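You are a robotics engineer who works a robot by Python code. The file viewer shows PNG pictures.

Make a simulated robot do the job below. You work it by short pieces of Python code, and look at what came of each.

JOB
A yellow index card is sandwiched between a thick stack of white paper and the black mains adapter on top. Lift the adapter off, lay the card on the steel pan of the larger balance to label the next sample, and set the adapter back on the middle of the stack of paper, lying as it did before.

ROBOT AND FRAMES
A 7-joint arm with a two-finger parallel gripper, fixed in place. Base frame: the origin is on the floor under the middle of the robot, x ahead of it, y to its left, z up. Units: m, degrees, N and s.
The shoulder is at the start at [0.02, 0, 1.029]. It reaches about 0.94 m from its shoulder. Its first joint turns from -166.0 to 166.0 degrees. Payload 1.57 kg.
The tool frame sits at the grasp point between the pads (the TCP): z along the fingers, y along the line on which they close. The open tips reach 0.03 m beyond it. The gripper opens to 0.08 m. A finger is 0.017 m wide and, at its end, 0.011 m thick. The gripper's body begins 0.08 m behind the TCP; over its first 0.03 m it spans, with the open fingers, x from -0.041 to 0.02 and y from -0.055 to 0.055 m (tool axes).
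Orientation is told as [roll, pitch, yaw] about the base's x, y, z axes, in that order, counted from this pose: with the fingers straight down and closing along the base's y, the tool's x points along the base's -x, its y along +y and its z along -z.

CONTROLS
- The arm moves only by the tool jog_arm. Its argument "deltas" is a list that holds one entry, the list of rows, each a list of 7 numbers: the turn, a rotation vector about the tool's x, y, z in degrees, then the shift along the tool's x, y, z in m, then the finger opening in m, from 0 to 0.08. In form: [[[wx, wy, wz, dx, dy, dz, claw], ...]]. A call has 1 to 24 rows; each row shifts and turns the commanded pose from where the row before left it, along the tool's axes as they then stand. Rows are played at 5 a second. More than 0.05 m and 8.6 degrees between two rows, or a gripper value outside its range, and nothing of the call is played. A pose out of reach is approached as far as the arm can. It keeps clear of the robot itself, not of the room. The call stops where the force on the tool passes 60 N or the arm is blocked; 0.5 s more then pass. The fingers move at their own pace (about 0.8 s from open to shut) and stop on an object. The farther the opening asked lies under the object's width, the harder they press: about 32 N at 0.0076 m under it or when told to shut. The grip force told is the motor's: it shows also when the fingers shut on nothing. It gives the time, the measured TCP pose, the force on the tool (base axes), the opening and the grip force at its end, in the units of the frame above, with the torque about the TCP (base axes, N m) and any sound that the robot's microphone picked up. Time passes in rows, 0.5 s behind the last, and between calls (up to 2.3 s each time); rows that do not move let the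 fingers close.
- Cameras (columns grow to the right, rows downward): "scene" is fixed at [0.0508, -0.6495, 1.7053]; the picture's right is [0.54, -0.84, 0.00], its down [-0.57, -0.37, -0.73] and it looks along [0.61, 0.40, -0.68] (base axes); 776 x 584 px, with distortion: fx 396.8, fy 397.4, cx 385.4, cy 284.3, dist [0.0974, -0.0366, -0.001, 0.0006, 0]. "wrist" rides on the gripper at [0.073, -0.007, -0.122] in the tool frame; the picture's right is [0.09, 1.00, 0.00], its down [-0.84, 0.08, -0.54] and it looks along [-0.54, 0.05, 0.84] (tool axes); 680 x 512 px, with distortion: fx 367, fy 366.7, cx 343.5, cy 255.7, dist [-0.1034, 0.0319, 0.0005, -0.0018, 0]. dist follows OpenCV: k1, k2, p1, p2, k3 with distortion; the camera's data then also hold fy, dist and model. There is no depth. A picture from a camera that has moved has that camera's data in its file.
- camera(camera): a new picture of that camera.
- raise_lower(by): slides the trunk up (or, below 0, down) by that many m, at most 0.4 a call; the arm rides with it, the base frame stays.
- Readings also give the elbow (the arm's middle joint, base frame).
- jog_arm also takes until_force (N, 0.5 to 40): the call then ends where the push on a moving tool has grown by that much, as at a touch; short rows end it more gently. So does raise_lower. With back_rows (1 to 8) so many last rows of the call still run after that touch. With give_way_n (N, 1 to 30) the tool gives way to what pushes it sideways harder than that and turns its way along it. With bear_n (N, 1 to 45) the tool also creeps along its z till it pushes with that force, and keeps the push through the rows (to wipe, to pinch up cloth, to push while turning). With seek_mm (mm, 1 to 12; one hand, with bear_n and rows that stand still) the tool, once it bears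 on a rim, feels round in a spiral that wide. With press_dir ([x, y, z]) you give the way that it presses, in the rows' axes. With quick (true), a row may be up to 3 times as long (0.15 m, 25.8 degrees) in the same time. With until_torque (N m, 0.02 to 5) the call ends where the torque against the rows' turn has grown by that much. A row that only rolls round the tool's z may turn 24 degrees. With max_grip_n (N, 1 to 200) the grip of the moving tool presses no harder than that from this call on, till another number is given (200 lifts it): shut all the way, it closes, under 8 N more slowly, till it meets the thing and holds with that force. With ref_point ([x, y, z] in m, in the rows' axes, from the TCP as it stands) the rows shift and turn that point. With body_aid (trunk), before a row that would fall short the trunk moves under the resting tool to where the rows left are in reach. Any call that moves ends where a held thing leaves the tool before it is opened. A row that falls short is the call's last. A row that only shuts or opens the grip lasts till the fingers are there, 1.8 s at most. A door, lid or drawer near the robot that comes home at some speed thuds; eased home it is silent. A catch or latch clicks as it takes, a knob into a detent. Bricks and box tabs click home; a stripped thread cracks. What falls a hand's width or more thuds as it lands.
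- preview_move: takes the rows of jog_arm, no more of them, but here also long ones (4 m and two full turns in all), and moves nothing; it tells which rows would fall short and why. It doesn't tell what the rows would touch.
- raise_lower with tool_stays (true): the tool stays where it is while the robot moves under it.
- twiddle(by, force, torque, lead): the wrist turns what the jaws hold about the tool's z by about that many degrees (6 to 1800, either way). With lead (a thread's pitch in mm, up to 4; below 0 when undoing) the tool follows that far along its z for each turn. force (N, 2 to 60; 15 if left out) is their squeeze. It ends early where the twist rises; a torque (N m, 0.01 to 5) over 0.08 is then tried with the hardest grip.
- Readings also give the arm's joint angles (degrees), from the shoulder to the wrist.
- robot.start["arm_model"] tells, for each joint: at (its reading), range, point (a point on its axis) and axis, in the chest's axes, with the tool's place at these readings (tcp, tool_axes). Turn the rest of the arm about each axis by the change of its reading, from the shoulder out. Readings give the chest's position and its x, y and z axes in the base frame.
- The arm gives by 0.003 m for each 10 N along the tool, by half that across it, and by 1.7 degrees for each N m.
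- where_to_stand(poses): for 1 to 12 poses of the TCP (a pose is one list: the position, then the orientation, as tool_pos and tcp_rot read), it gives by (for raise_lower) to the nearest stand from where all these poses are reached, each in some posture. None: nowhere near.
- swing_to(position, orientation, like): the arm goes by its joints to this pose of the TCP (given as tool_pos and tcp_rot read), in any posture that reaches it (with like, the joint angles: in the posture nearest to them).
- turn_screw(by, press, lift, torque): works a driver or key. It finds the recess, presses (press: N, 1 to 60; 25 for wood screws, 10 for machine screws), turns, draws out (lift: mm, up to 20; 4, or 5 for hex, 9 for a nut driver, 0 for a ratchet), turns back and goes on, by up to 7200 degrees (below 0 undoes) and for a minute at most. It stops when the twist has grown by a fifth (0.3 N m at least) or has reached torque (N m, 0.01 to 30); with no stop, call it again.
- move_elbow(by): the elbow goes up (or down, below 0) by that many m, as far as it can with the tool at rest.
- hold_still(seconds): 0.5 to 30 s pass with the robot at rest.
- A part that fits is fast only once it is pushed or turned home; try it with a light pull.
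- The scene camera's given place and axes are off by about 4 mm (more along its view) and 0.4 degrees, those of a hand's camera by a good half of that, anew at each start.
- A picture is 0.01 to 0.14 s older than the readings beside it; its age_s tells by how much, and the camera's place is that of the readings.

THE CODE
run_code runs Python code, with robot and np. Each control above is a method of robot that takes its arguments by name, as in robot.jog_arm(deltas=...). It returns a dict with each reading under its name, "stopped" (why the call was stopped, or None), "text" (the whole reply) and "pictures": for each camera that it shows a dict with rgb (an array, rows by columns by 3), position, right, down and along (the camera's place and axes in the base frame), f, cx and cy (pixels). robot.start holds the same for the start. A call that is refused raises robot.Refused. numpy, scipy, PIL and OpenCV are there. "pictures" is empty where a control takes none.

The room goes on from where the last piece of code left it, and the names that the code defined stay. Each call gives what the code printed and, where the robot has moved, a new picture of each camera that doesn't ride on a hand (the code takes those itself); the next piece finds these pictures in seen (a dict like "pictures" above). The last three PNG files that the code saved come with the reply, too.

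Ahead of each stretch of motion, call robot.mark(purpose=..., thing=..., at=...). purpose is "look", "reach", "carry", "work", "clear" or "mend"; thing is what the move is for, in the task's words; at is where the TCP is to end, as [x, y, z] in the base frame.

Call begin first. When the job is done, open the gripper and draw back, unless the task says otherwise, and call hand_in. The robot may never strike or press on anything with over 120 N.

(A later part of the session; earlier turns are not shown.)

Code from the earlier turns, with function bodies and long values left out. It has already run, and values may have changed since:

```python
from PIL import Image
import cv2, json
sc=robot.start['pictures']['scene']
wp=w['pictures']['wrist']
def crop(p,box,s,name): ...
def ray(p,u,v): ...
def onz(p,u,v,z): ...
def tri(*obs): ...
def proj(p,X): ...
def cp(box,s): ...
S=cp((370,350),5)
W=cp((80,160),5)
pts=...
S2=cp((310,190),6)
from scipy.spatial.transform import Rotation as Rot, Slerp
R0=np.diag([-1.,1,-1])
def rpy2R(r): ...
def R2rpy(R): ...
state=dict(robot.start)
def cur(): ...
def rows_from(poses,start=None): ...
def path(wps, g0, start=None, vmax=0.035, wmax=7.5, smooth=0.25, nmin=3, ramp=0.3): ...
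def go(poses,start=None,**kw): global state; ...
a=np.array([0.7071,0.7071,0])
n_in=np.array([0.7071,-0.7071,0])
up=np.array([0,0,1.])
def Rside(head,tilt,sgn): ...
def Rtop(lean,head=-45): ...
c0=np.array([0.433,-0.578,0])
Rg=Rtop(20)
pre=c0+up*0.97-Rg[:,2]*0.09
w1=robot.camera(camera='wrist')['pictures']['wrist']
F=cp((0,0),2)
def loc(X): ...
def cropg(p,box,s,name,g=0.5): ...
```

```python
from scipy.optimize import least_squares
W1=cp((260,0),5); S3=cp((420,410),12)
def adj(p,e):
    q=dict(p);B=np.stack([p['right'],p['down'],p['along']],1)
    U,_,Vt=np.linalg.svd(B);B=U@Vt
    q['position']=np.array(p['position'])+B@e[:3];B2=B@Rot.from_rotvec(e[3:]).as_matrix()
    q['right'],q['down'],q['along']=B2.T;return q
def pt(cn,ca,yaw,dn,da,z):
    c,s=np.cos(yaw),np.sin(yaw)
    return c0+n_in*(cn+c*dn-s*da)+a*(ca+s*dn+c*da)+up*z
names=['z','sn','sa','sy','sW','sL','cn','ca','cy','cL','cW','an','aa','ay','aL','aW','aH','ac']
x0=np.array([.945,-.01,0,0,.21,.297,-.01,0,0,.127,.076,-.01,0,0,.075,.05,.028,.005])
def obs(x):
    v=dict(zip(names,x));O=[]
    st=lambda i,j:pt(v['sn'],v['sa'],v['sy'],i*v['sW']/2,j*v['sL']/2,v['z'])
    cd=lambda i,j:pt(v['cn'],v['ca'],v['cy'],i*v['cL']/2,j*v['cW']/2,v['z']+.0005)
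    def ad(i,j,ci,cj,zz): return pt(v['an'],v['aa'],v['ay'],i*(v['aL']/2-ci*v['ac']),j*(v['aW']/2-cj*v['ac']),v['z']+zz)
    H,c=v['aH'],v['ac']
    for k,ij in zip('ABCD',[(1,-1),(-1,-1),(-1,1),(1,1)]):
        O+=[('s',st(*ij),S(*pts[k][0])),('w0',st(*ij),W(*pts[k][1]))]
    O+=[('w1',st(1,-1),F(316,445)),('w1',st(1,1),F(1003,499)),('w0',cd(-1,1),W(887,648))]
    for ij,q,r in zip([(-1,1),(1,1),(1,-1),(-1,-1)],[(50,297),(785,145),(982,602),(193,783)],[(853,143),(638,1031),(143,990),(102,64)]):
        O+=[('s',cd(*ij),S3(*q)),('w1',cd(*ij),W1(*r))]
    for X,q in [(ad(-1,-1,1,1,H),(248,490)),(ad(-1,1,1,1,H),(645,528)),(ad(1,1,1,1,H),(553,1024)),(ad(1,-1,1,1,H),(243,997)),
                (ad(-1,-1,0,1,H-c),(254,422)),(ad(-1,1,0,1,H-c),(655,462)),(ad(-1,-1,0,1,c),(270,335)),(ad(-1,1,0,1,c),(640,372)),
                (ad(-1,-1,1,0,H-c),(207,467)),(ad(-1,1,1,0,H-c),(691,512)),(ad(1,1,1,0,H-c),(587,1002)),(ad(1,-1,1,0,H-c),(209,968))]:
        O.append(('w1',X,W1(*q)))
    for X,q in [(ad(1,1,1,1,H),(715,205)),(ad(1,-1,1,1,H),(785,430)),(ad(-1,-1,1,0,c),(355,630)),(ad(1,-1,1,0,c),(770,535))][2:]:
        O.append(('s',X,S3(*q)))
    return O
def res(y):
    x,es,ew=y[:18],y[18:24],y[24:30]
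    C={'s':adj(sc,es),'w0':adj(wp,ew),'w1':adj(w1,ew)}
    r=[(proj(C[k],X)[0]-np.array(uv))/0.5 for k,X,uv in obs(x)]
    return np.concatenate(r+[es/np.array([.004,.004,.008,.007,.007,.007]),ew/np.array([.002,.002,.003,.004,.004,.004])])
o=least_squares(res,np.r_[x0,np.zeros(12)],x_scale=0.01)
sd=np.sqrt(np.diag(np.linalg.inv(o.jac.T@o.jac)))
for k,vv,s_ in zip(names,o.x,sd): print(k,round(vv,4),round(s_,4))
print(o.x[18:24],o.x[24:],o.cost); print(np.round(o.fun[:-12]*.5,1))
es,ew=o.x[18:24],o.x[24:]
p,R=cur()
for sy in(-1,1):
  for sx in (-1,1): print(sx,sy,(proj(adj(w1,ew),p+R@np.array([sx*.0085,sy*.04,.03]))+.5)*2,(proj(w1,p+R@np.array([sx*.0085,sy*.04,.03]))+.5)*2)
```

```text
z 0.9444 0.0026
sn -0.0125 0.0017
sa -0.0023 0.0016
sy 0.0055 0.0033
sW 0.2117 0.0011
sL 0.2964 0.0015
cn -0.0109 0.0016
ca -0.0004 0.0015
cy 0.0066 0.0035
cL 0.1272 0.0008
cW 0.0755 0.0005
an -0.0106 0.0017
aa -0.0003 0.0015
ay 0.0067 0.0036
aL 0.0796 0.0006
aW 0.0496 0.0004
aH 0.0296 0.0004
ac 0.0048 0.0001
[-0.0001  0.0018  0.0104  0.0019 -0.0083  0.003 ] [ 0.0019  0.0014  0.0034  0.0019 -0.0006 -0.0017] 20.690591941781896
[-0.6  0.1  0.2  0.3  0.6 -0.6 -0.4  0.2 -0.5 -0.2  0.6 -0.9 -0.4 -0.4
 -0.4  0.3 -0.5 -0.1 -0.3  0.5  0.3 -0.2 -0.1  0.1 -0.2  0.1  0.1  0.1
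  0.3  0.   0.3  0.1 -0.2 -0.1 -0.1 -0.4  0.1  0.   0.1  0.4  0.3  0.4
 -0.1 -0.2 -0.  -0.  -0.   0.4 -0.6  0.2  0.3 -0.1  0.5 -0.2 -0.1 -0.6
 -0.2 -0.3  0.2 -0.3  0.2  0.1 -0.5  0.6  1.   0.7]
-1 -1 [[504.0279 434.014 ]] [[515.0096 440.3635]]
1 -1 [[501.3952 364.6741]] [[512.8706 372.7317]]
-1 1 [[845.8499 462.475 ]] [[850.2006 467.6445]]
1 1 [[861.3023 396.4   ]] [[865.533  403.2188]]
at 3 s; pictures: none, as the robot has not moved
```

```python
fit=dict(zip(names,o.x)); scA=adj(sc,es); wpA=adj(wp,ew)
def L2W(n,aa,z): return c0+n_in*n+a*aa+up*z
# counter height from its edge (two cameras) and from the stack's lower corners
for zz in (0.915,0.92,0.925,0.93):
    print(zz,'edge',[loc(onz(scA,u,v,zz))[:2] for u,v in [(309,158),(372,583)]],[loc(onz(wpA,u,v,zz))[:2] for u,v in [(108,0),(262,160),(339,239)]],
      'stack foot',[loc(onz(wpA,*W(*q),zz))[:2] for q in [(520,98),(1232,748)]])
Rg=Rtop(20,-44.7)
gp=L2W(-0.018,-0.0003,0.982)
robot.mark(purpose='reach',thing='black mains adapter',at=gp.tolist())
ps=path([(gp,Rg,0.072)],0.08,vmax=0.02)
ps+=[(gp,Rg,0.04)]
go(ps)
w2=robot.camera(camera='wrist')['pictures']['wrist'];crop(w2,(0,0,680,512),2,'w2.png')
print(gp,loc(cur()[0]))
```

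```text
0.915 edge [array([-0.2129,  1.349 ]), array([-0.2141, -0.1603])] [array([-0.2186, -0.3401]), array([-0.2168, -0.0963]), array([-0.2174,  0.0622])] stack foot [array([-0.1137, -0.1486]), array([-0.1116,  0.1536])]
0.92 edge [array([-0.213 ,  1.3383]), array([-0.2141, -0.1613])] [array([-0.2205, -0.338 ]), array([-0.2187, -0.0968]), array([-0.2193,  0.0601])] stack foot [array([-0.1167, -0.1485]), array([-0.1146,  0.1505])]
0.925 edge [array([-0.213 ,  1.3277]), array([-0.2142, -0.1623])] [array([-0.2224, -0.336 ]), array([-0.2207, -0.0973]), array([-0.2212,  0.0579])] stack foot [array([-0.1197, -0.1485]), array([-0.1177,  0.1473])]
0.93 edge [array([-0.213 ,  1.3171]), array([-0.2142, -0.1633])] [array([-0.2243, -0.3339]), array([-0.2226, -0.0978]), array([-0.2231,  0.0557])] stack foot [array([-0.1227, -0.1485]), array([-0.1207,  0.1442])]
7 rows
t: 5.7
tool_pos: [0.4229, -0.5659, 0.9818]
tcp_rot: [0.2, -20.2, -44.4]
ft_force: [0.2, 0.3, 0.3]
moment: [0.0, -0.07, 0.06]
width: 0.0494
grasp_force: 29.8
joint angles: [51.5, 43.6, -8.1, 64.4, 12.5, 53.0, -17.9]
elbow: [0.1874, -0.2179, 1.2674]
joints allow a turn about the tool's z of: [210.0, -180.0]
trunk travel left (down, up): [-0.044, 0.071]
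chest position: [-0.0001, -0.0004, 1.0292]
chest axes: [[1.0, 0.0, 0.0], [0.0, 1.0, 0.0], [0.0, 0.0, 1.0]]
[ 0.4201 -0.5655  0.982 ] [-0.0157  0.0014  0.9818]
at 6 s; pictures: scene, w2.png
```

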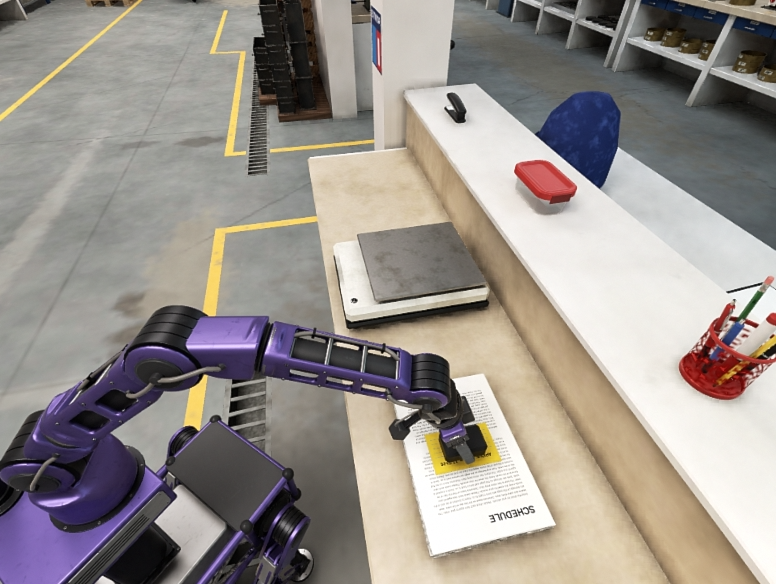

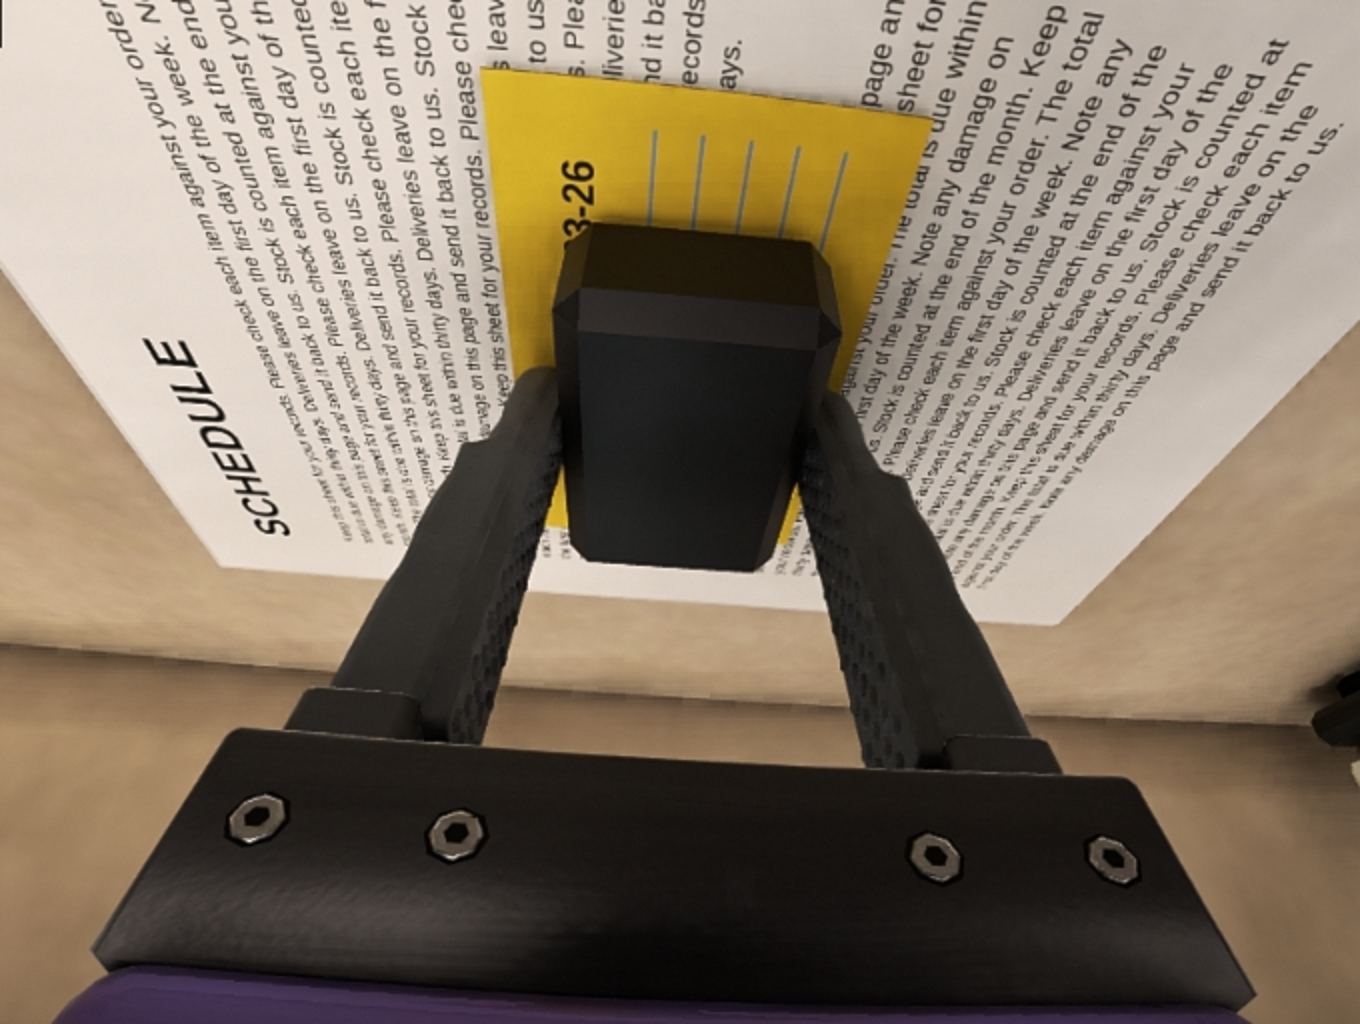

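```python
rr=robot.camera(camera='wrist'); print([k for k in rr],rr['text'])
def wcam(name=None,s=2):
    w=robot.camera(camera='wrist')['pictures']['wrist']
    if name: crop(w,(0,0,680,512),s,name)
    return w
# tool pose from the wrist camera's reported place
B0=np.stack([wp['right'],wp['down'],wp['along']],1); Rtc=R0.T@B0; ptc=R0.T@(wp['position']-np.array(robot.start['tool_pos']))
def toolpose(w):
    B=np.stack([w['right'],w['down'],w['along']],1);U,_,Vt=np.linalg.svd(B@np.linalg.inv(Rtc));R=U@Vt
    return w['position']-R@ptc,R
print('w1 pose',toolpose(w1)[0],R2rpy(toolpose(w1)[1]),pre)
gp0,Rg0=toolpose(rr['pictures']['wrist']); print(gp0,R2rpy(Rg0))
park=L2W(-0.045,0.235,0.962)
robot.mark(purpose='carry',thing='black mains adapter',at=park.tolist())
ps=path([(gp0+up*0.04,Rg0,0.04),(L2W(-0.045,0.235,1.02),Rg0,0.04),(L2W(-0.045,0.235,0.971),Rg0,0.04)],0.04,start=(gp0,Rg0),vmax=0.028,smooth=0.35)
go(ps,start=(gp0,Rg0))
st=(ps[-1][0],Rg0)
ps2=[(st[0]-up*0.002*(i+1),Rg0,0.04) for i in range(10)]
go(ps2,start=st,until_force=3)
w3=wcam('w3.png');print(loc(toolpose(w3)[0]))
```

```text
['stopped', 'text', 'taken', 'pictures'] taken
w1 pose [ 0.4085 -0.5562  1.0562] [ -0.1166 -19.8382 -44.869 ] [ 0.4112 -0.5562  1.0546]
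[ 0.4227 -0.5669  0.982 ] [  0.1342 -20.2529 -44.4525]
14 rows
t: 8.8
tool_pos: [0.568, -0.3797, 0.97]
tcp_rot: [0.2, -20.2, -44.4]
ft_force: [0.3, -0.3, -1.0]
moment: [0.03, -0.02, -0.02]
width: 0.0494
grasp_force: 30.5
joint angles: [26.6, 39.5, -11.4, 74.1, 5.3, 47.0, 7.3]
elbow: [0.2476, -0.1218, 1.2857]
joints allow a turn about the tool's z of: [190.0, -210.0]
trunk travel left (down, up): [-0.044, 0.071]
chest position: [0.0, -0.0005, 1.0292]
chest axes: [[1.0, 0.0, -0.0001], [0.0, 1.0, 0.0001], [0.0001, -0.0001, 1.0]]
10 rows
t: 11.3
tool_pos: [0.5698, -0.3802, 0.9567]
tcp_rot: [0.2, -20.2, -44.4]
ft_force: [-0.2, -0.7, -0.3]
moment: [-0.01, -0.03, -0.01]
width: 0.0494
grasp_force: 29.9
joint angles: [26.5, 40.3, -11.3, 75.2, 5.5, 45.2, 7.3]
elbow: [0.2476, -0.1229, 1.2794]
joints allow a turn about the tool's z of: [190.0, -210.0]
trunk travel left (down, up): [-0.044, 0.071]
chest position: [-0.0001, -0.0004, 1.0292]
chest axes: [[1.0, 0.0, 0.0], [0.0, 1.0, 0.0], [0.0, 0.0, 1.0]]
stopped in row 10: the force on the tool changed by as much as was asked; the commanded pose now lies on the row's line, as far along as the tool got
[-0.0431  0.2355  0.9563]
at 11 s; pictures: scene, w3.png
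```

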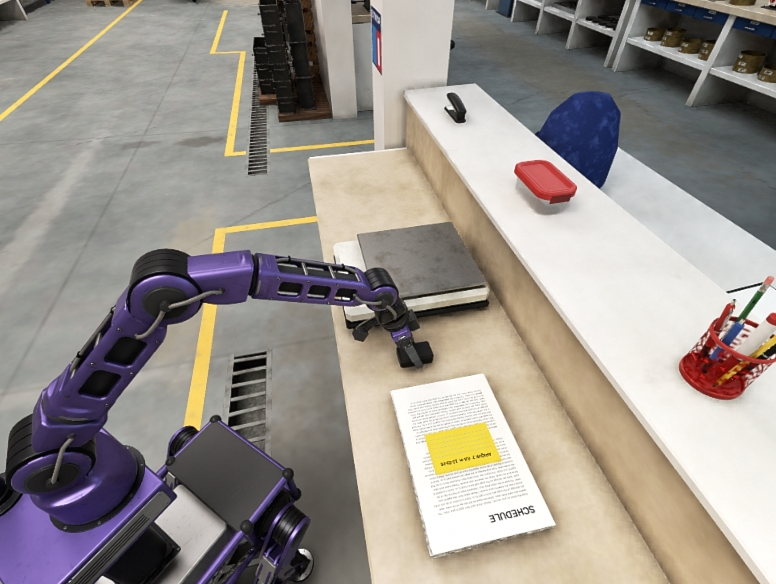

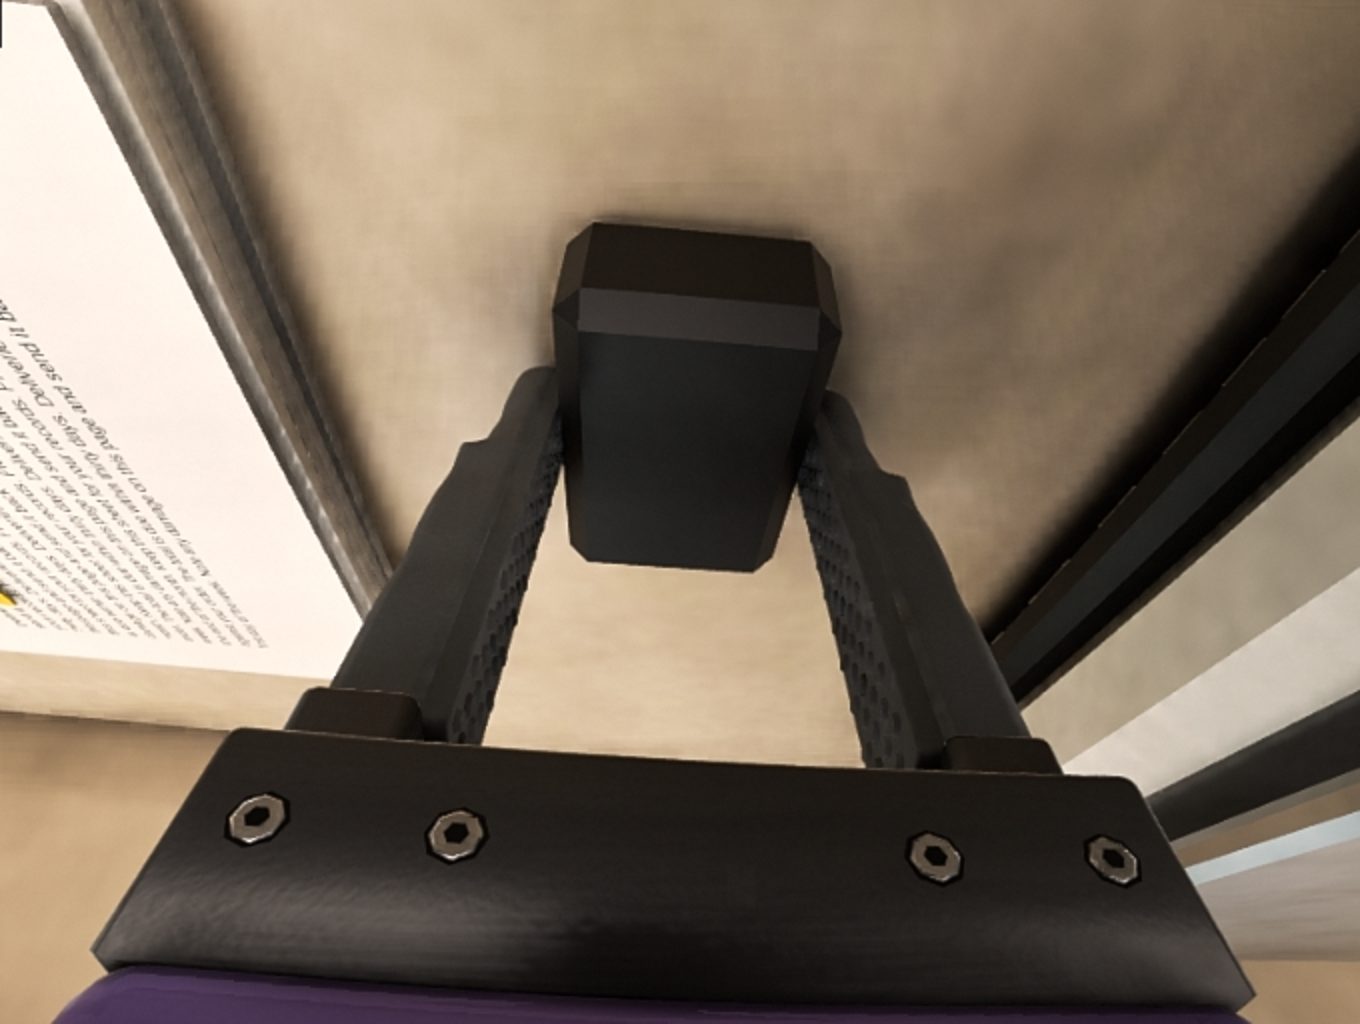

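```python
pk,Rpk=toolpose(w3); w3A=adj(w3,ew)
for zz in (0.98,0.99,1.0,1.01):
    print(zz,[loc(onz(scA,*S2(*q),zz))[:2] for q in [(283,266),(850,192),(1060,552),(392,660)]],[loc(onz(w3A,*F(*q),zz))[:2] for q in [(1205,908),(1358,838)]])
robot.mark(purpose='clear',thing='black mains adapter',at=(pk+up*0.05).tolist())
go([(pk,Rpk,0.068)],start=(pk,Rpk))
Rs=Rtop(20,-44.7)
tp=L2W(0.008,-0.0005,0.982)
robot.mark(purpose='reach',thing='yellow index card',at=L2W(0.008,-0.0005,0.976).tolist())
ps=path([(pk+up*0.06,Rpk,0.068),(L2W(0.004,0.005,1.012),Rs,0.032),(tp,Rs,0.032)],0.068,start=(pk,Rpk),vmax=0.028,smooth=0.22)
print(np.array([loc(p[0]) for p in ps]))
go(ps,start=(pk,Rpk))
w4=wcam('w4.png');print(loc(toolpose(w4)[0]),R2rpy(toolpose(w4)[1]))
```

```text
0.98 [array([-0.1072,  0.6744]), array([0.1941, 0.6744]), array([0.1945, 0.3897]), array([-0.1052,  0.3861])] [array([0.2704, 0.5718]), array([0.1056, 0.5154])]
0.99 [array([-0.1088,  0.6606]), array([0.1883, 0.6606]), array([0.1887, 0.3798]), array([-0.1068,  0.3764])] [array([0.2052, 0.5191]), array([0.0658, 0.4714])]
1.0 [array([-0.1103,  0.6468]), array([0.1826, 0.6468]), array([0.1829, 0.37  ]), array([-0.1083,  0.3666])] [array([0.14  , 0.4664]), array([0.026 , 0.4273])]
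1.01 [array([-0.1119,  0.633 ]), array([0.1768, 0.6331]), array([0.1772, 0.3602]), array([-0.1099,  0.3568])] [array([0.0747, 0.4136]), array([-0.0138,  0.3833])]
1 rows
t: 11.9
tool_pos: [0.5697, -0.3802, 0.9567]
tcp_rot: [0.2, -20.2, -44.4]
ft_force: [0.2, -0.6, -0.3]
mean force: [-0.4, 0.02, 0.17]
moment: [-0.05, 0.01, 0.01]
width: 0.0684
grasp_force: 0.0
joint angles: [26.5, 40.3, -11.3, 75.2, 5.5, 45.1, 7.3]
elbow: [0.2476, -0.1229, 1.2794]
joints allow a turn about the tool's z of: [190.0, -210.0]
trunk travel left (down, up): [-0.044, 0.071]
chest position: [-0.0001, -0.0004, 1.0292]
chest axes: [[1.0, 0.0, 0.0], [0.0, 1.0, 0.0], [0.0, 0.0, 1.0]]
[[-0.0431  0.2355  0.9654]
 [-0.0431  0.2355  0.9835]
 [-0.0423  0.2315  1.0065]
 [-0.0387  0.2142  1.0157]
 [-0.0333  0.1878  1.0154]
 [-0.0279  0.1612  1.0149]
 [-0.0225  0.1346  1.0144]
 [-0.017   0.1079  1.0139]
 [-0.0116  0.0813  1.0134]
 [-0.0062  0.0547  1.0129]
 [-0.0007  0.0281  1.0124]
 [ 0.0043  0.0058  1.0067]
 [ 0.0068  0.0011  0.9908]
 [ 0.008  -0.0005  0.982 ]]
14 rows
t: 15.2
tool_pos: [0.4369, -0.5825, 0.9801]
tcp_rot: [0.2, -19.9, -44.8]
ft_force: [0.0, -0.1, -0.6]
moment: [-0.03, 0.04, 0.02]
width: 0.0322
grasp_force: 0.1
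joint angles: [51.7, 48.5, -8.2, 55.9, 12.1, 56.8, -16.4]
elbow: [0.1987, -0.2309, 1.2434]
joints allow a turn about the tool's z of: [200.0, -170.0]
trunk travel left (down, up): [-0.044, 0.071]
chest position: [-0.0001, -0.0003, 1.0293]
chest axes: [[1.0, 0.0, 0.0001], [0.0, 1.0, -0.0001], [-0.0001, 0.0001, 1.0]]
[ 0.0075 -0.0015  0.9809] [  0.1798 -20.1638 -44.6509]
at 15 s; pictures: scene, w4.png
```

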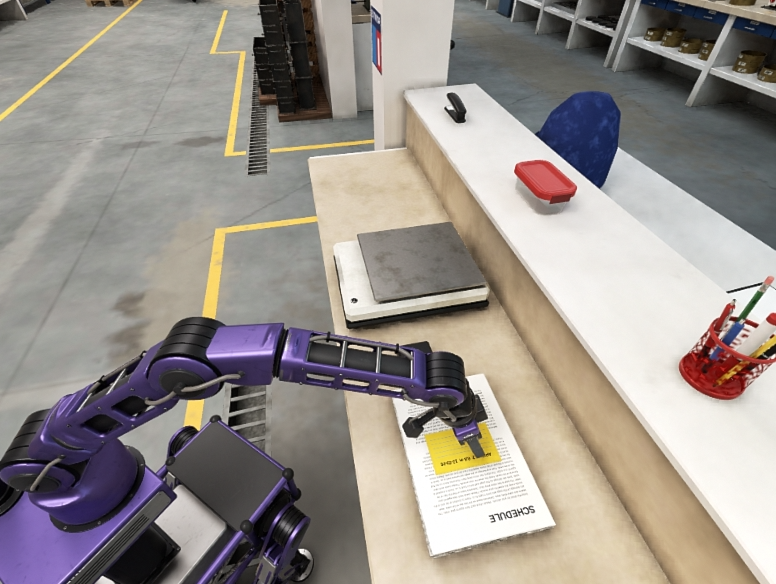

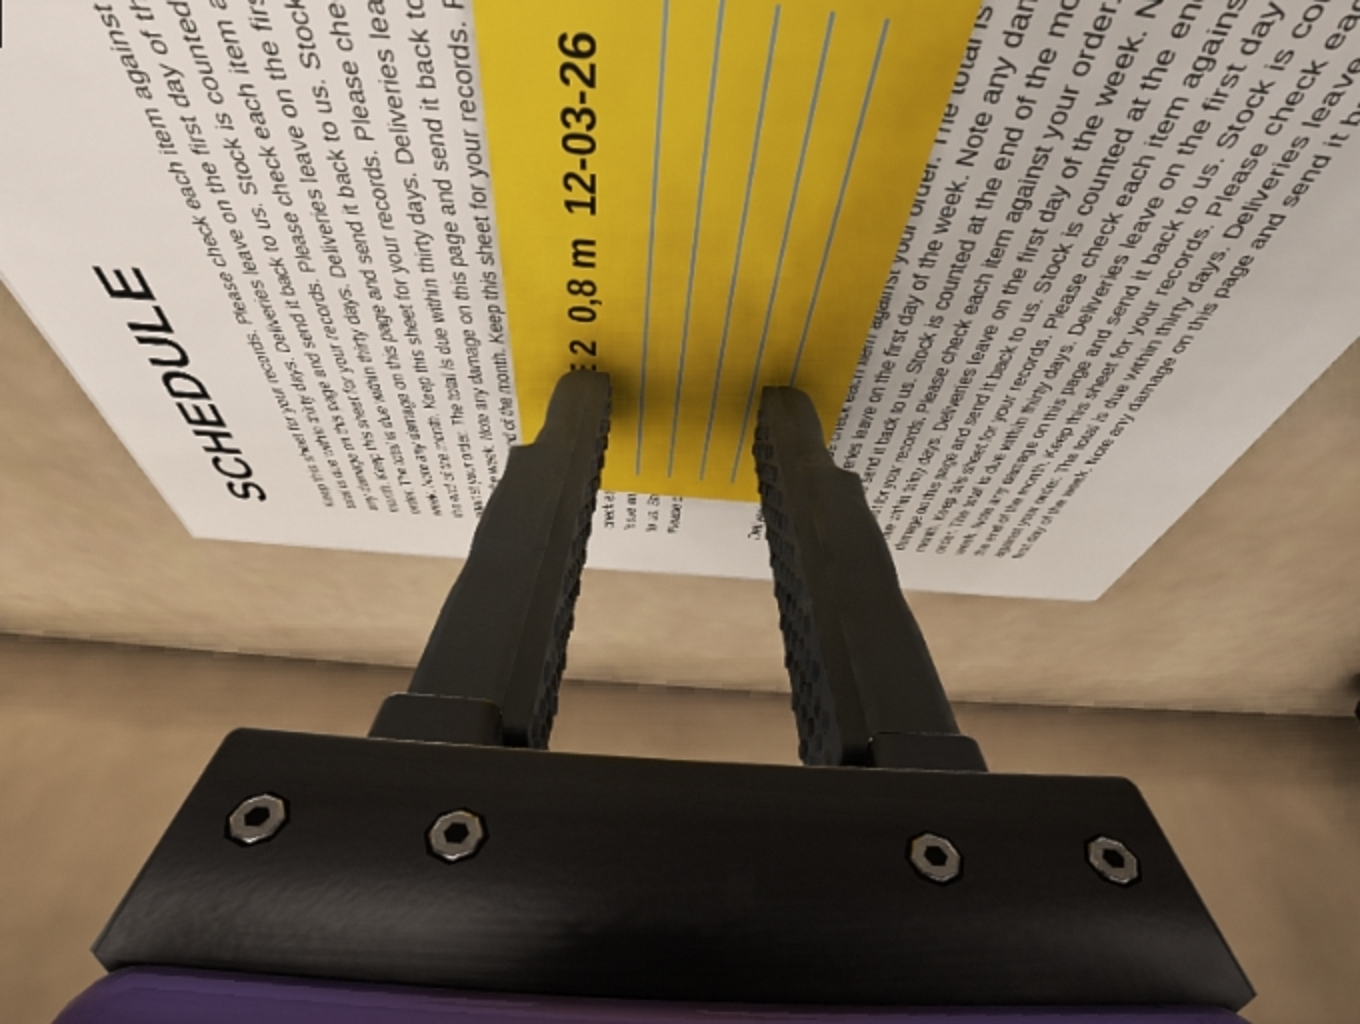

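```python
p4,R4=toolpose(w4)
D=0.086
v=np.minimum(1,np.minimum(np.arange(14)+1,14-np.arange(14))/3.0); s=np.cumsum(v)/v.sum()
ps=[(p4,R4,0.032)]*4+[(p4-n_in*D*k,R4,0.032) for k in s]
robot.mark(purpose='work',thing='yellow index card',at=(p4-n_in*D-up*0.005).tolist())
go(ps,start=(p4,R4),bear_n=4,press_dir=(R4.T@-up).tolist())
w5=wcam('w5.png');print(loc(toolpose(w5)[0]),R2rpy(toolpose(w5)[1]))
s5=robot.camera(camera='scene')['pictures']['scene'];crop(s5,(350,330,590,570),4,'s5.png')
```

```text
18 rows
t: 19.1
tool_pos: [0.3769, -0.521, 0.9776]
tcp_rot: [0.1, -20.1, -44.5]
ft_force: [1.4, 0.1, 4.4]
moment: [-0.03, 0.0, 0.0]
width: 0.0322
grasp_force: 0.0
joint angles: [51.8, 33.3, -7.8, 83.3, 12.5, 44.7, -20.4]
elbow: [0.1549, -0.1807, 1.3091]
joints allow a turn about the tool's z of: [220.0, -190.0]
trunk travel left (down, up): [-0.044, 0.071]
chest position: [-0.0002, -0.0002, 1.0292]
chest axes: [[1.0, 0.0, 0.0001], [0.0, 1.0, -0.0002], [-0.0001, 0.0002, 1.0]]
[-0.0779  0.0005  0.9776] [  0.0519 -20.0385 -44.5521]
at 19 s; pictures: scene, w5.png, s5.png
```

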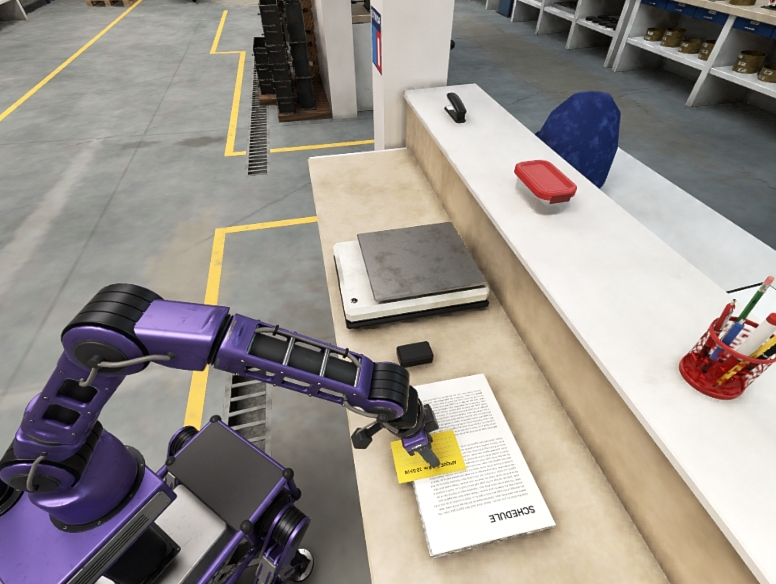

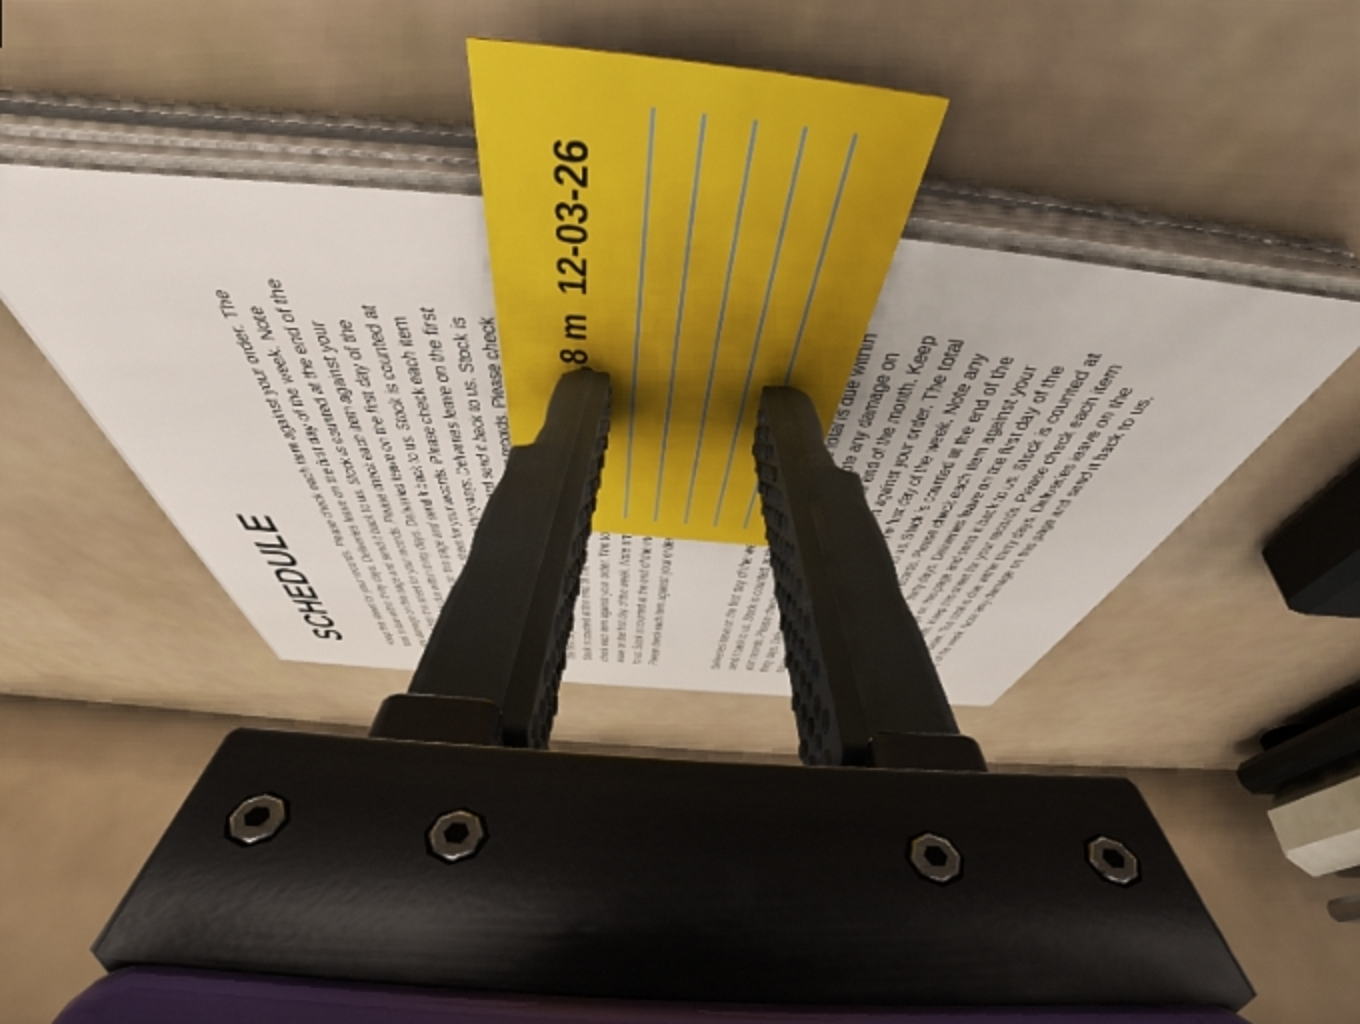

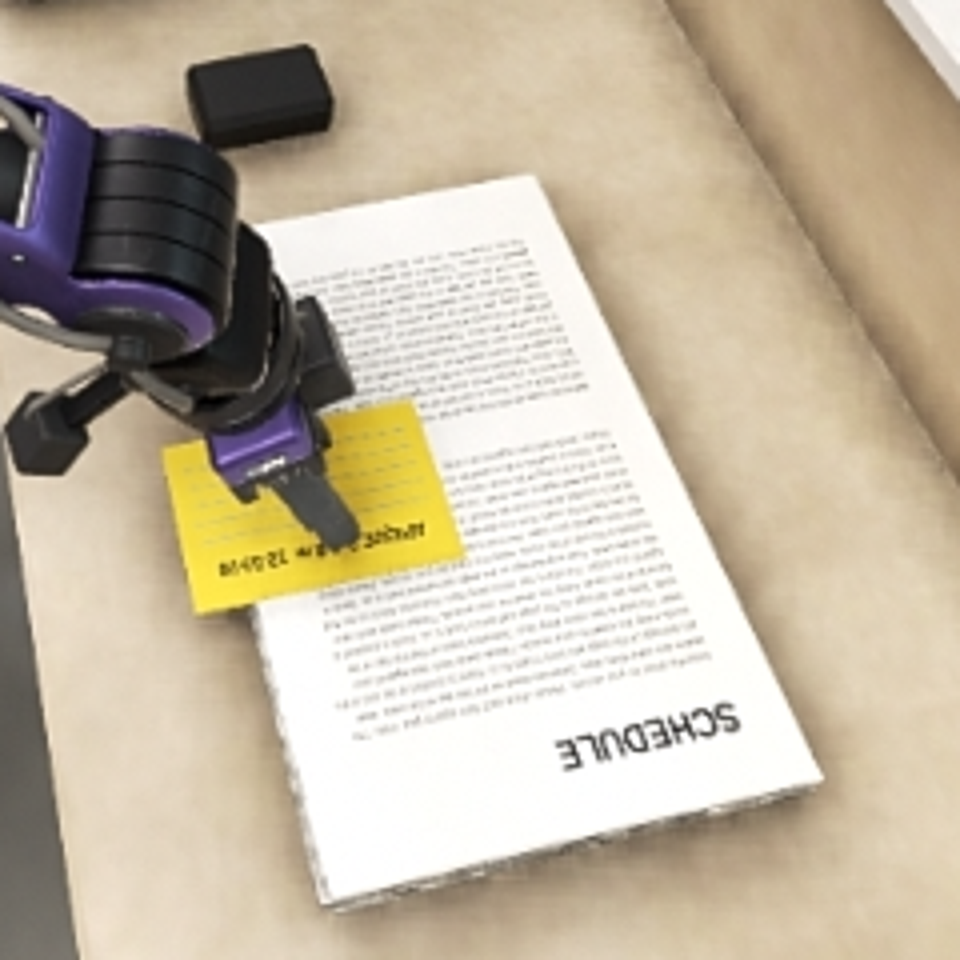

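```python
w5A=adj(w5,ew); w2A=adj(w2,ew); w1A=adj(w1,ew); w4A=adj(w4,ew)
for zz in (0.9445,0.946,0.9475):
    q=[loc(onz(w5A,*F(*k),zz)) for k in [(467,38),(949,99),(484,196),(902,238),(680,538),(281,659),(993,706)]]
    print(zz,np.array(q)[:,:2].tolist().__repr__()[:0],[x[:2] for x in q],np.linalg.norm(q[0]-q[1]),np.linalg.norm(q[-1]-q[-2]))
print(tri((w1A,*W1(102,64)),(w2A,*F(481,67))),tri((w1A,*W1(853,143)),(w2A,*F(936,120))))
print(tri((w1A,*F(316,445)),(w2A,*F(218,566)),(w4A,*F(193,535)),(w5A,*F(281,659)),(wpA,*W(80,546))))
print(tri((w1A,*F(1003,499)),(w2A,*F(1058,625)),(w4A,*F(1097,600)),(w5A,*F(993,706)),(wpA,*W(802,1053))))
p5,R5=toolpose(w5)
for sgn in (1,-1):
    Rh=Rside(-44.7,8,sgn)
    wps=[(p5+up*0.04,R5,.03),(L2W(-0.22,0,1.0),Rside(-44.7,25,sgn),.03),(L2W(-0.22,0,0.955),Rh,.03),(L2W(-0.165,0,0.95),Rh,.03),(L2W(-0.165,0,1.10),Rh,.03),
         (L2W(-0.05,0.46,1.10),Rside(-30,20,sgn),.03),(L2W(-0.05,0.46,1.06),Rside(-30,20,sgn),.03),(L2W(-0.08,0.45,1.06),Rside(-30,55,sgn),.03)]
    print(sgn,robot.preview_move(deltas=[rows_from(wps,(p5,R5))])['text'])
```

```text
0.9445  [array([-0.1424, -0.0382]), array([-0.1417,  0.038 ]), array([-0.1157, -0.0385]), array([-0.1161,  0.0382]), array([-0.0147,  0.0057]), array([ 0.0929, -0.1473]), array([0.0892, 0.1473])] 0.07624236951382755 0.29459079417737505
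0.946  [array([-0.1429, -0.0378]), array([-0.1423,  0.0375]), array([-0.1166, -0.0381]), array([-0.1169,  0.0377]), array([-0.0169,  0.0056]), array([ 0.0895, -0.1455]), array([0.0858, 0.1454])] 0.07530586051071339 0.29097224280310785
0.9475  [array([-0.1435, -0.0374]), array([-0.1428,  0.037 ]), array([-0.1174, -0.0376]), array([-0.1178,  0.0372]), array([-0.019 ,  0.0054]), array([ 0.086 , -0.1438]), array([0.0824, 0.1436])] 0.07436935150759921 0.2873536914288404
(array([ 0.3543, -0.5546,  0.9397]), [0.0004939505452357858, 0.0004939505452357573]) (array([ 0.4021, -0.4981,  0.9559]), [0.00010986339622817553, 0.00010986339622831123])
(array([ 0.3947, -0.7519,  0.9434]), [0.000441387546791496, 9.891948225903302e-05, 0.0010073236714618575, 0.001138860119326442, 0.000727363234546767])
(array([ 0.604 , -0.5394,  0.9428]), [0.00047856394957019265, 0.0003655492021798212, 0.001193793863602989, 0.0013601599586927204, 0.0006763687290890604])
1 every row is in reach
-1 every row is in reach
at 19 s; pictures: scene
```

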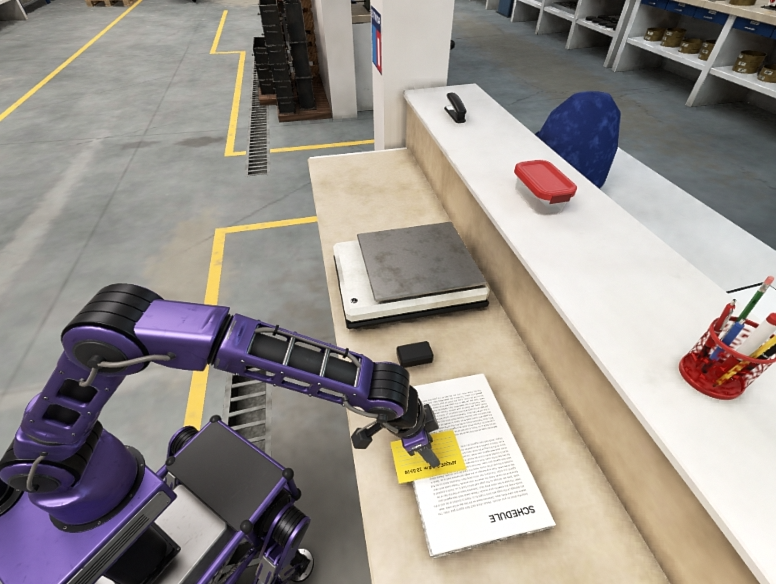

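```python
D=0.018
ps=[(p5-n_in*D*k,R5,0.032) for k in (0.12,0.36,0.64,0.88,1.0)]
robot.mark(purpose='work',thing='yellow index card',at=(p5-n_in*D).tolist())
go(ps,start=(p5,R5),bear_n=4,press_dir=(R5.T@-up).tolist())
w6=wcam('w6.png');p6,R6=toolpose(w6);print(loc(p6),R2rpy(R6))
def ycorners(p):
    hsv=cv2.cvtColor(p['rgb'],cv2.COLOR_RGB2HSV)
    m=((hsv[...,0]>18)&(hsv[...,0]<35)&(hsv[...,1]>160)&(hsv[...,2]>70)).astype(np.uint8)
    ys,xs=np.nonzero(m)
    i=np.argmin(xs+ys);j=np.argmax(xs-ys)
    return (xs[i],ys[i]),(xs[j],ys[j])
print([loc(onz(adj(w6,ew),*q,0.9445)) for q in ycorners(w6)])
```

```text
5 rows
t: 20.5
tool_pos: [0.3649, -0.5077, 0.9788]
tcp_rot: [0.1, -20.1, -44.7]
ft_force: [1.0, 0.6, 3.8]
moment: [-0.05, -0.03, 0.02]
width: 0.0322
grasp_force: 0.0
joint angles: [52.0, 30.5, -7.7, 87.9, 12.6, 42.9, -21.1]
elbow: [0.1465, -0.169, 1.3199]
joints allow a turn about the tool's z of: [220.0, -200.0]
trunk travel left (down, up): [-0.044, 0.071]
chest position: [-0.0002, -0.0002, 1.0292]
chest axes: [[1.0, 0.0, 0.0001], [0.0, 1.0, -0.0002], [-0.0001, 0.0002, 1.0]]
[-0.0976  0.001   0.9763] [  0.1369 -20.1081 -44.7112]
[array([-0.1603, -0.0369,  0.9445]), array([-0.1592,  0.0377,  0.9445])]
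at 21 s; pictures: scene, w6.png
```

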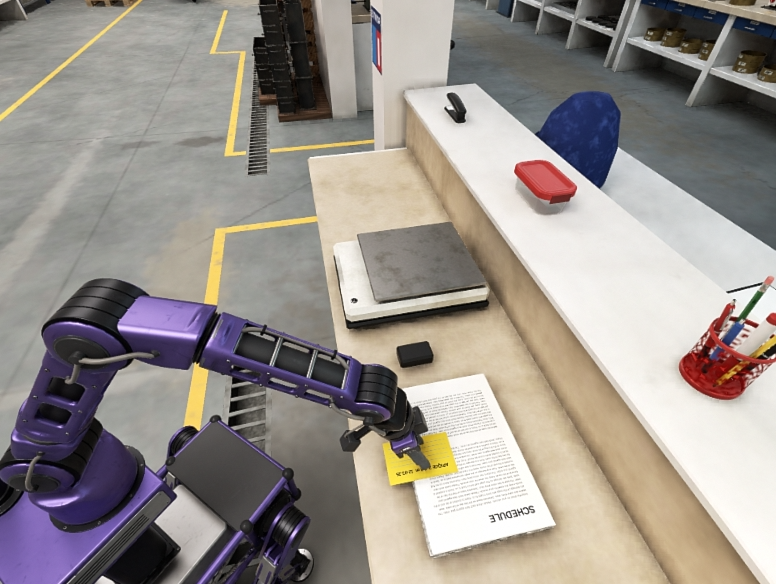

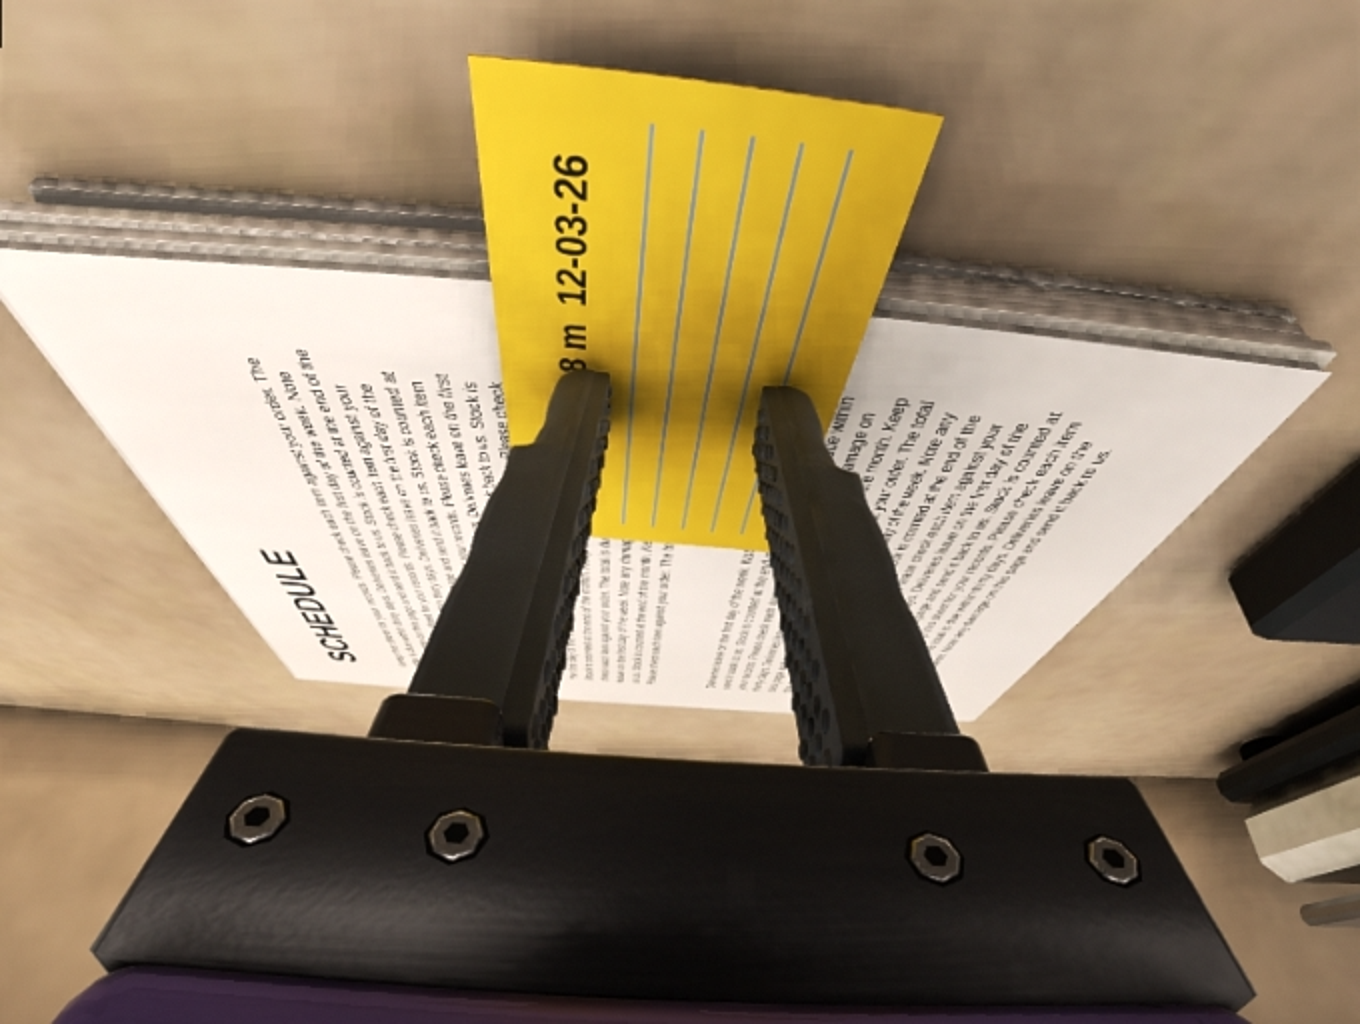

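```python
am=robot.start['arm_model']; chest=np.array([0,-0.0003,1.0292])
AX=np.array(am['axis']);AX/=np.linalg.norm(AX,axis=1)[:,None];PT=np.array(am['point']);AT=np.array(am['at']);RG=np.array(am['range'])
def fk(q,full=False):
    R=np.eye(3);t=np.zeros(3);ax=[];pp=[]
    for i in range(7):
        ax.append(R@AX[i]);pp.append(R@PT[i]+t+chest)
        Ri=Rot.from_rotvec(AX[i]*np.radians(q[i]-AT[i])).as_matrix()
        t=t+R@(PT[i]-Ri@PT[i]);R=R@Ri
    p=R@np.array(am['tcp'])+t+chest;Rt=R@R0
    return (p,Rt,np.array(ax),np.array(pp)) if full else (p,Rt)
def ik(q,p,R,it=30):
    q=np.array(q,float)
    for _ in range(it):
        p0,Rc,ax,pp=fk(q,True)
        J=np.r_[np.cross(ax,p0-pp).T,0.3*ax.T]
        e=np.r_[p-p0,0.3*Rot.from_matrix(R@Rc.T).as_rotvec()]
        q+=np.degrees(J.T@np.linalg.solve(J@J.T+1e-4*np.eye(6),e))
        q=np.clip(q,RG[:,0],RG[:,1])
    return q
q6=np.array(state['joint angles']);print(fk(q6)[0],R2rpy(fk(q6)[1]))
for q in [(560,378),(533,443),(512,447),(505,470),(470,540),(462,580),(410,690),(383,697),(608,373),(500,710)]:
    o_,d_=ray(adj(w6,ew),*F(*q));o_=R6.T@(o_-p6);d_=R6.T@d_
    print(q,[(o_+d_*(xx-o_[0])/d_[0])[1:]+np.array([.016,0]) for xx in (0.0,0.008)])
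for sgn in (1,-1):
    Rh=Rside(-44.7,8,sgn)
    wps=[(p6+up*0.03,R6,.03),(L2W(-0.21,0,1.0),Rside(-44.7,15,sgn),.03),(L2W(-0.21,0,0.955),Rh,.03)]
    ps=path(wps,.03,start=(p6,R6));q=q6
    print(sgn,len(ps))
    for p_,R_,g in ps:
        q=ik(q,p_,R_);print(np.round(q),loc(fk(q,True)[3][5]))
```

```text
[ 0.3644 -0.5082  0.9767] [  0.1424 -20.0368 -44.7336]
(560, 378) [array([-0.0132,  0.0485]), array([-0.0104,  0.0296])]
(533, 443) [array([-0.0135,  0.0134]), array([-0.0107, -0.0015])]
(512, 447) [array([-0.0174,  0.011 ]), array([-0.0141, -0.0037])]
(505, 470) [array([-0.0168,  0.0016]), array([-0.0136, -0.0121])]
(470, 540) [array([-0.0176, -0.0221]), array([-0.0143, -0.0331])]
(462, 580) [array([-0.0162, -0.0327]), array([-0.0131, -0.0425])]
(410, 690) [array([-0.0171, -0.0557]), array([-0.0139, -0.063 ])]
(383, 697) [array([-0.0201, -0.0573]), array([-0.0165, -0.0644])]
(608, 373) [array([-0.0019,  0.0542]), array([-0.0004,  0.0347])]
(500, 710) [array([-0.0051, -0.0578]), array([-0.0032, -0.0649])]
1 18
[ 52.  30.  -8.  87.  12.  44. -21.] [-0.1751  0.0001  1.1991]
[ 52.  29.  -8.  86.  13.  46. -20.] [-0.1781 -0.0015  1.2151]
[ 55.  26.  -6.  91.  18.  42. -20.] [-0.1975 -0.0129  1.2113]
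[ 58.  24.  -4.  95.  25.  38. -21.] [-0.218  -0.0229  1.204 ]
[ 61.  22.  -2. 100.  32.  35. -24.] [-0.2387 -0.0311  1.1953]
[ 66.  20.   2. 104.  41.  31. -28.] [-0.2596 -0.0376  1.1852]
[ 71.  19.   6. 109.  52.  28. -33.] [-0.2803 -0.0423  1.174 ]
[ 76.  18.  10. 113.  65.  26. -42.] [-0.3007 -0.0449  1.1619]
[ 81.  17.  14. 117.  80.  25. -52.] [-0.3206 -0.0456  1.1489]
[ 84.  16.  17. 122.  96.  26. -62.] [-0.3398 -0.0442  1.1354]
[ 85.  15.  17. 126. 110.  29. -71.] [-0.3581 -0.0408  1.1215]
[ 86.  15.  17. 130. 122.  33. -77.] [-0.3753 -0.0356  1.1075]
[ 85.  15.  16. 133. 132.  38. -81.] [-0.3913 -0.0284  1.0936]
[ 85.  15.  16. 137. 140.  43. -83.] [-0.4059 -0.0196  1.08  ]
[ 84.  15.  16. 140. 148.  49. -84.] [-0.4191 -0.0091  1.0669]
[ 84.  19.  16. 142. 154.  57. -87.] [-0.4285 -0.001   1.0399]
[ 83.  26.  16. 143. 155.  67. -91.] [-0.4317 -0.0011  1.0048]
[ 83.  30.  15. 143. 155.  71. -93.] [-0.4328 -0.0011  0.9863]
-1 18
[ 52.  30.  -8.  87.  12.  44. -21.] [-0.1751  0.0001  1.1991]
[ 52.  28.  -8.  87.  12.  46. -21.] [-0.1781  0.0016  1.2151]
[ 50.  25.  -8.  92.   9.  39. -24.] [-0.1977  0.0128  1.2113]
[ 49.  23.  -9.  98.   6.  32. -27.] [-0.2182  0.0226  1.2041]
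[ 48.  20.  -9. 103.   2.  25. -30.] [-0.239   0.0306  1.1954]
[ 47.  18. -10. 108.  -1.  18. -33.] [-0.2599  0.0369  1.1854]
[ 46.  16. -11. 113.  -5.  11. -35.] [-0.2807  0.0414  1.1742]
[ 42.  14. -15. 118. -10.   3. -36.] [-0.3011  0.0438  1.1621]
[ 37.  13. -21. 123. -13.  -5. -38.] [-0.321   0.0443  1.1491]
[ 33.  13. -26. 127. -14. -13. -43.] [-0.3402  0.0428  1.1356]
[ 31.  13. -29. 131. -15. -21. -48.] [-0.3584  0.0393  1.1217]
[ 31.  13. -30. 134. -18. -29. -53.] [-0.3756  0.0338  1.1077]
[ 32.  14. -32. 137. -21. -37. -57.] [-0.3915  0.0265  1.0937]
[ 33.  15. -33. 139. -24. -45. -62.] [-0.406   0.0175  1.0801]
[ 35.  17. -34. 141. -28. -54. -66.] [-0.4191  0.007   1.067 ]
[ 37.  22. -34. 143. -29. -65. -70.] [-0.4285 -0.0012  1.04  ]
[ 38.  29. -33. 143. -25. -76. -71.] [-0.4317 -0.0013  1.0048]
[ 39.  33. -31. 143. -23. -81. -71.] [-0.4328 -0.0013  0.9863]
at 21 s; pictures: none, as the robot has not moved
```

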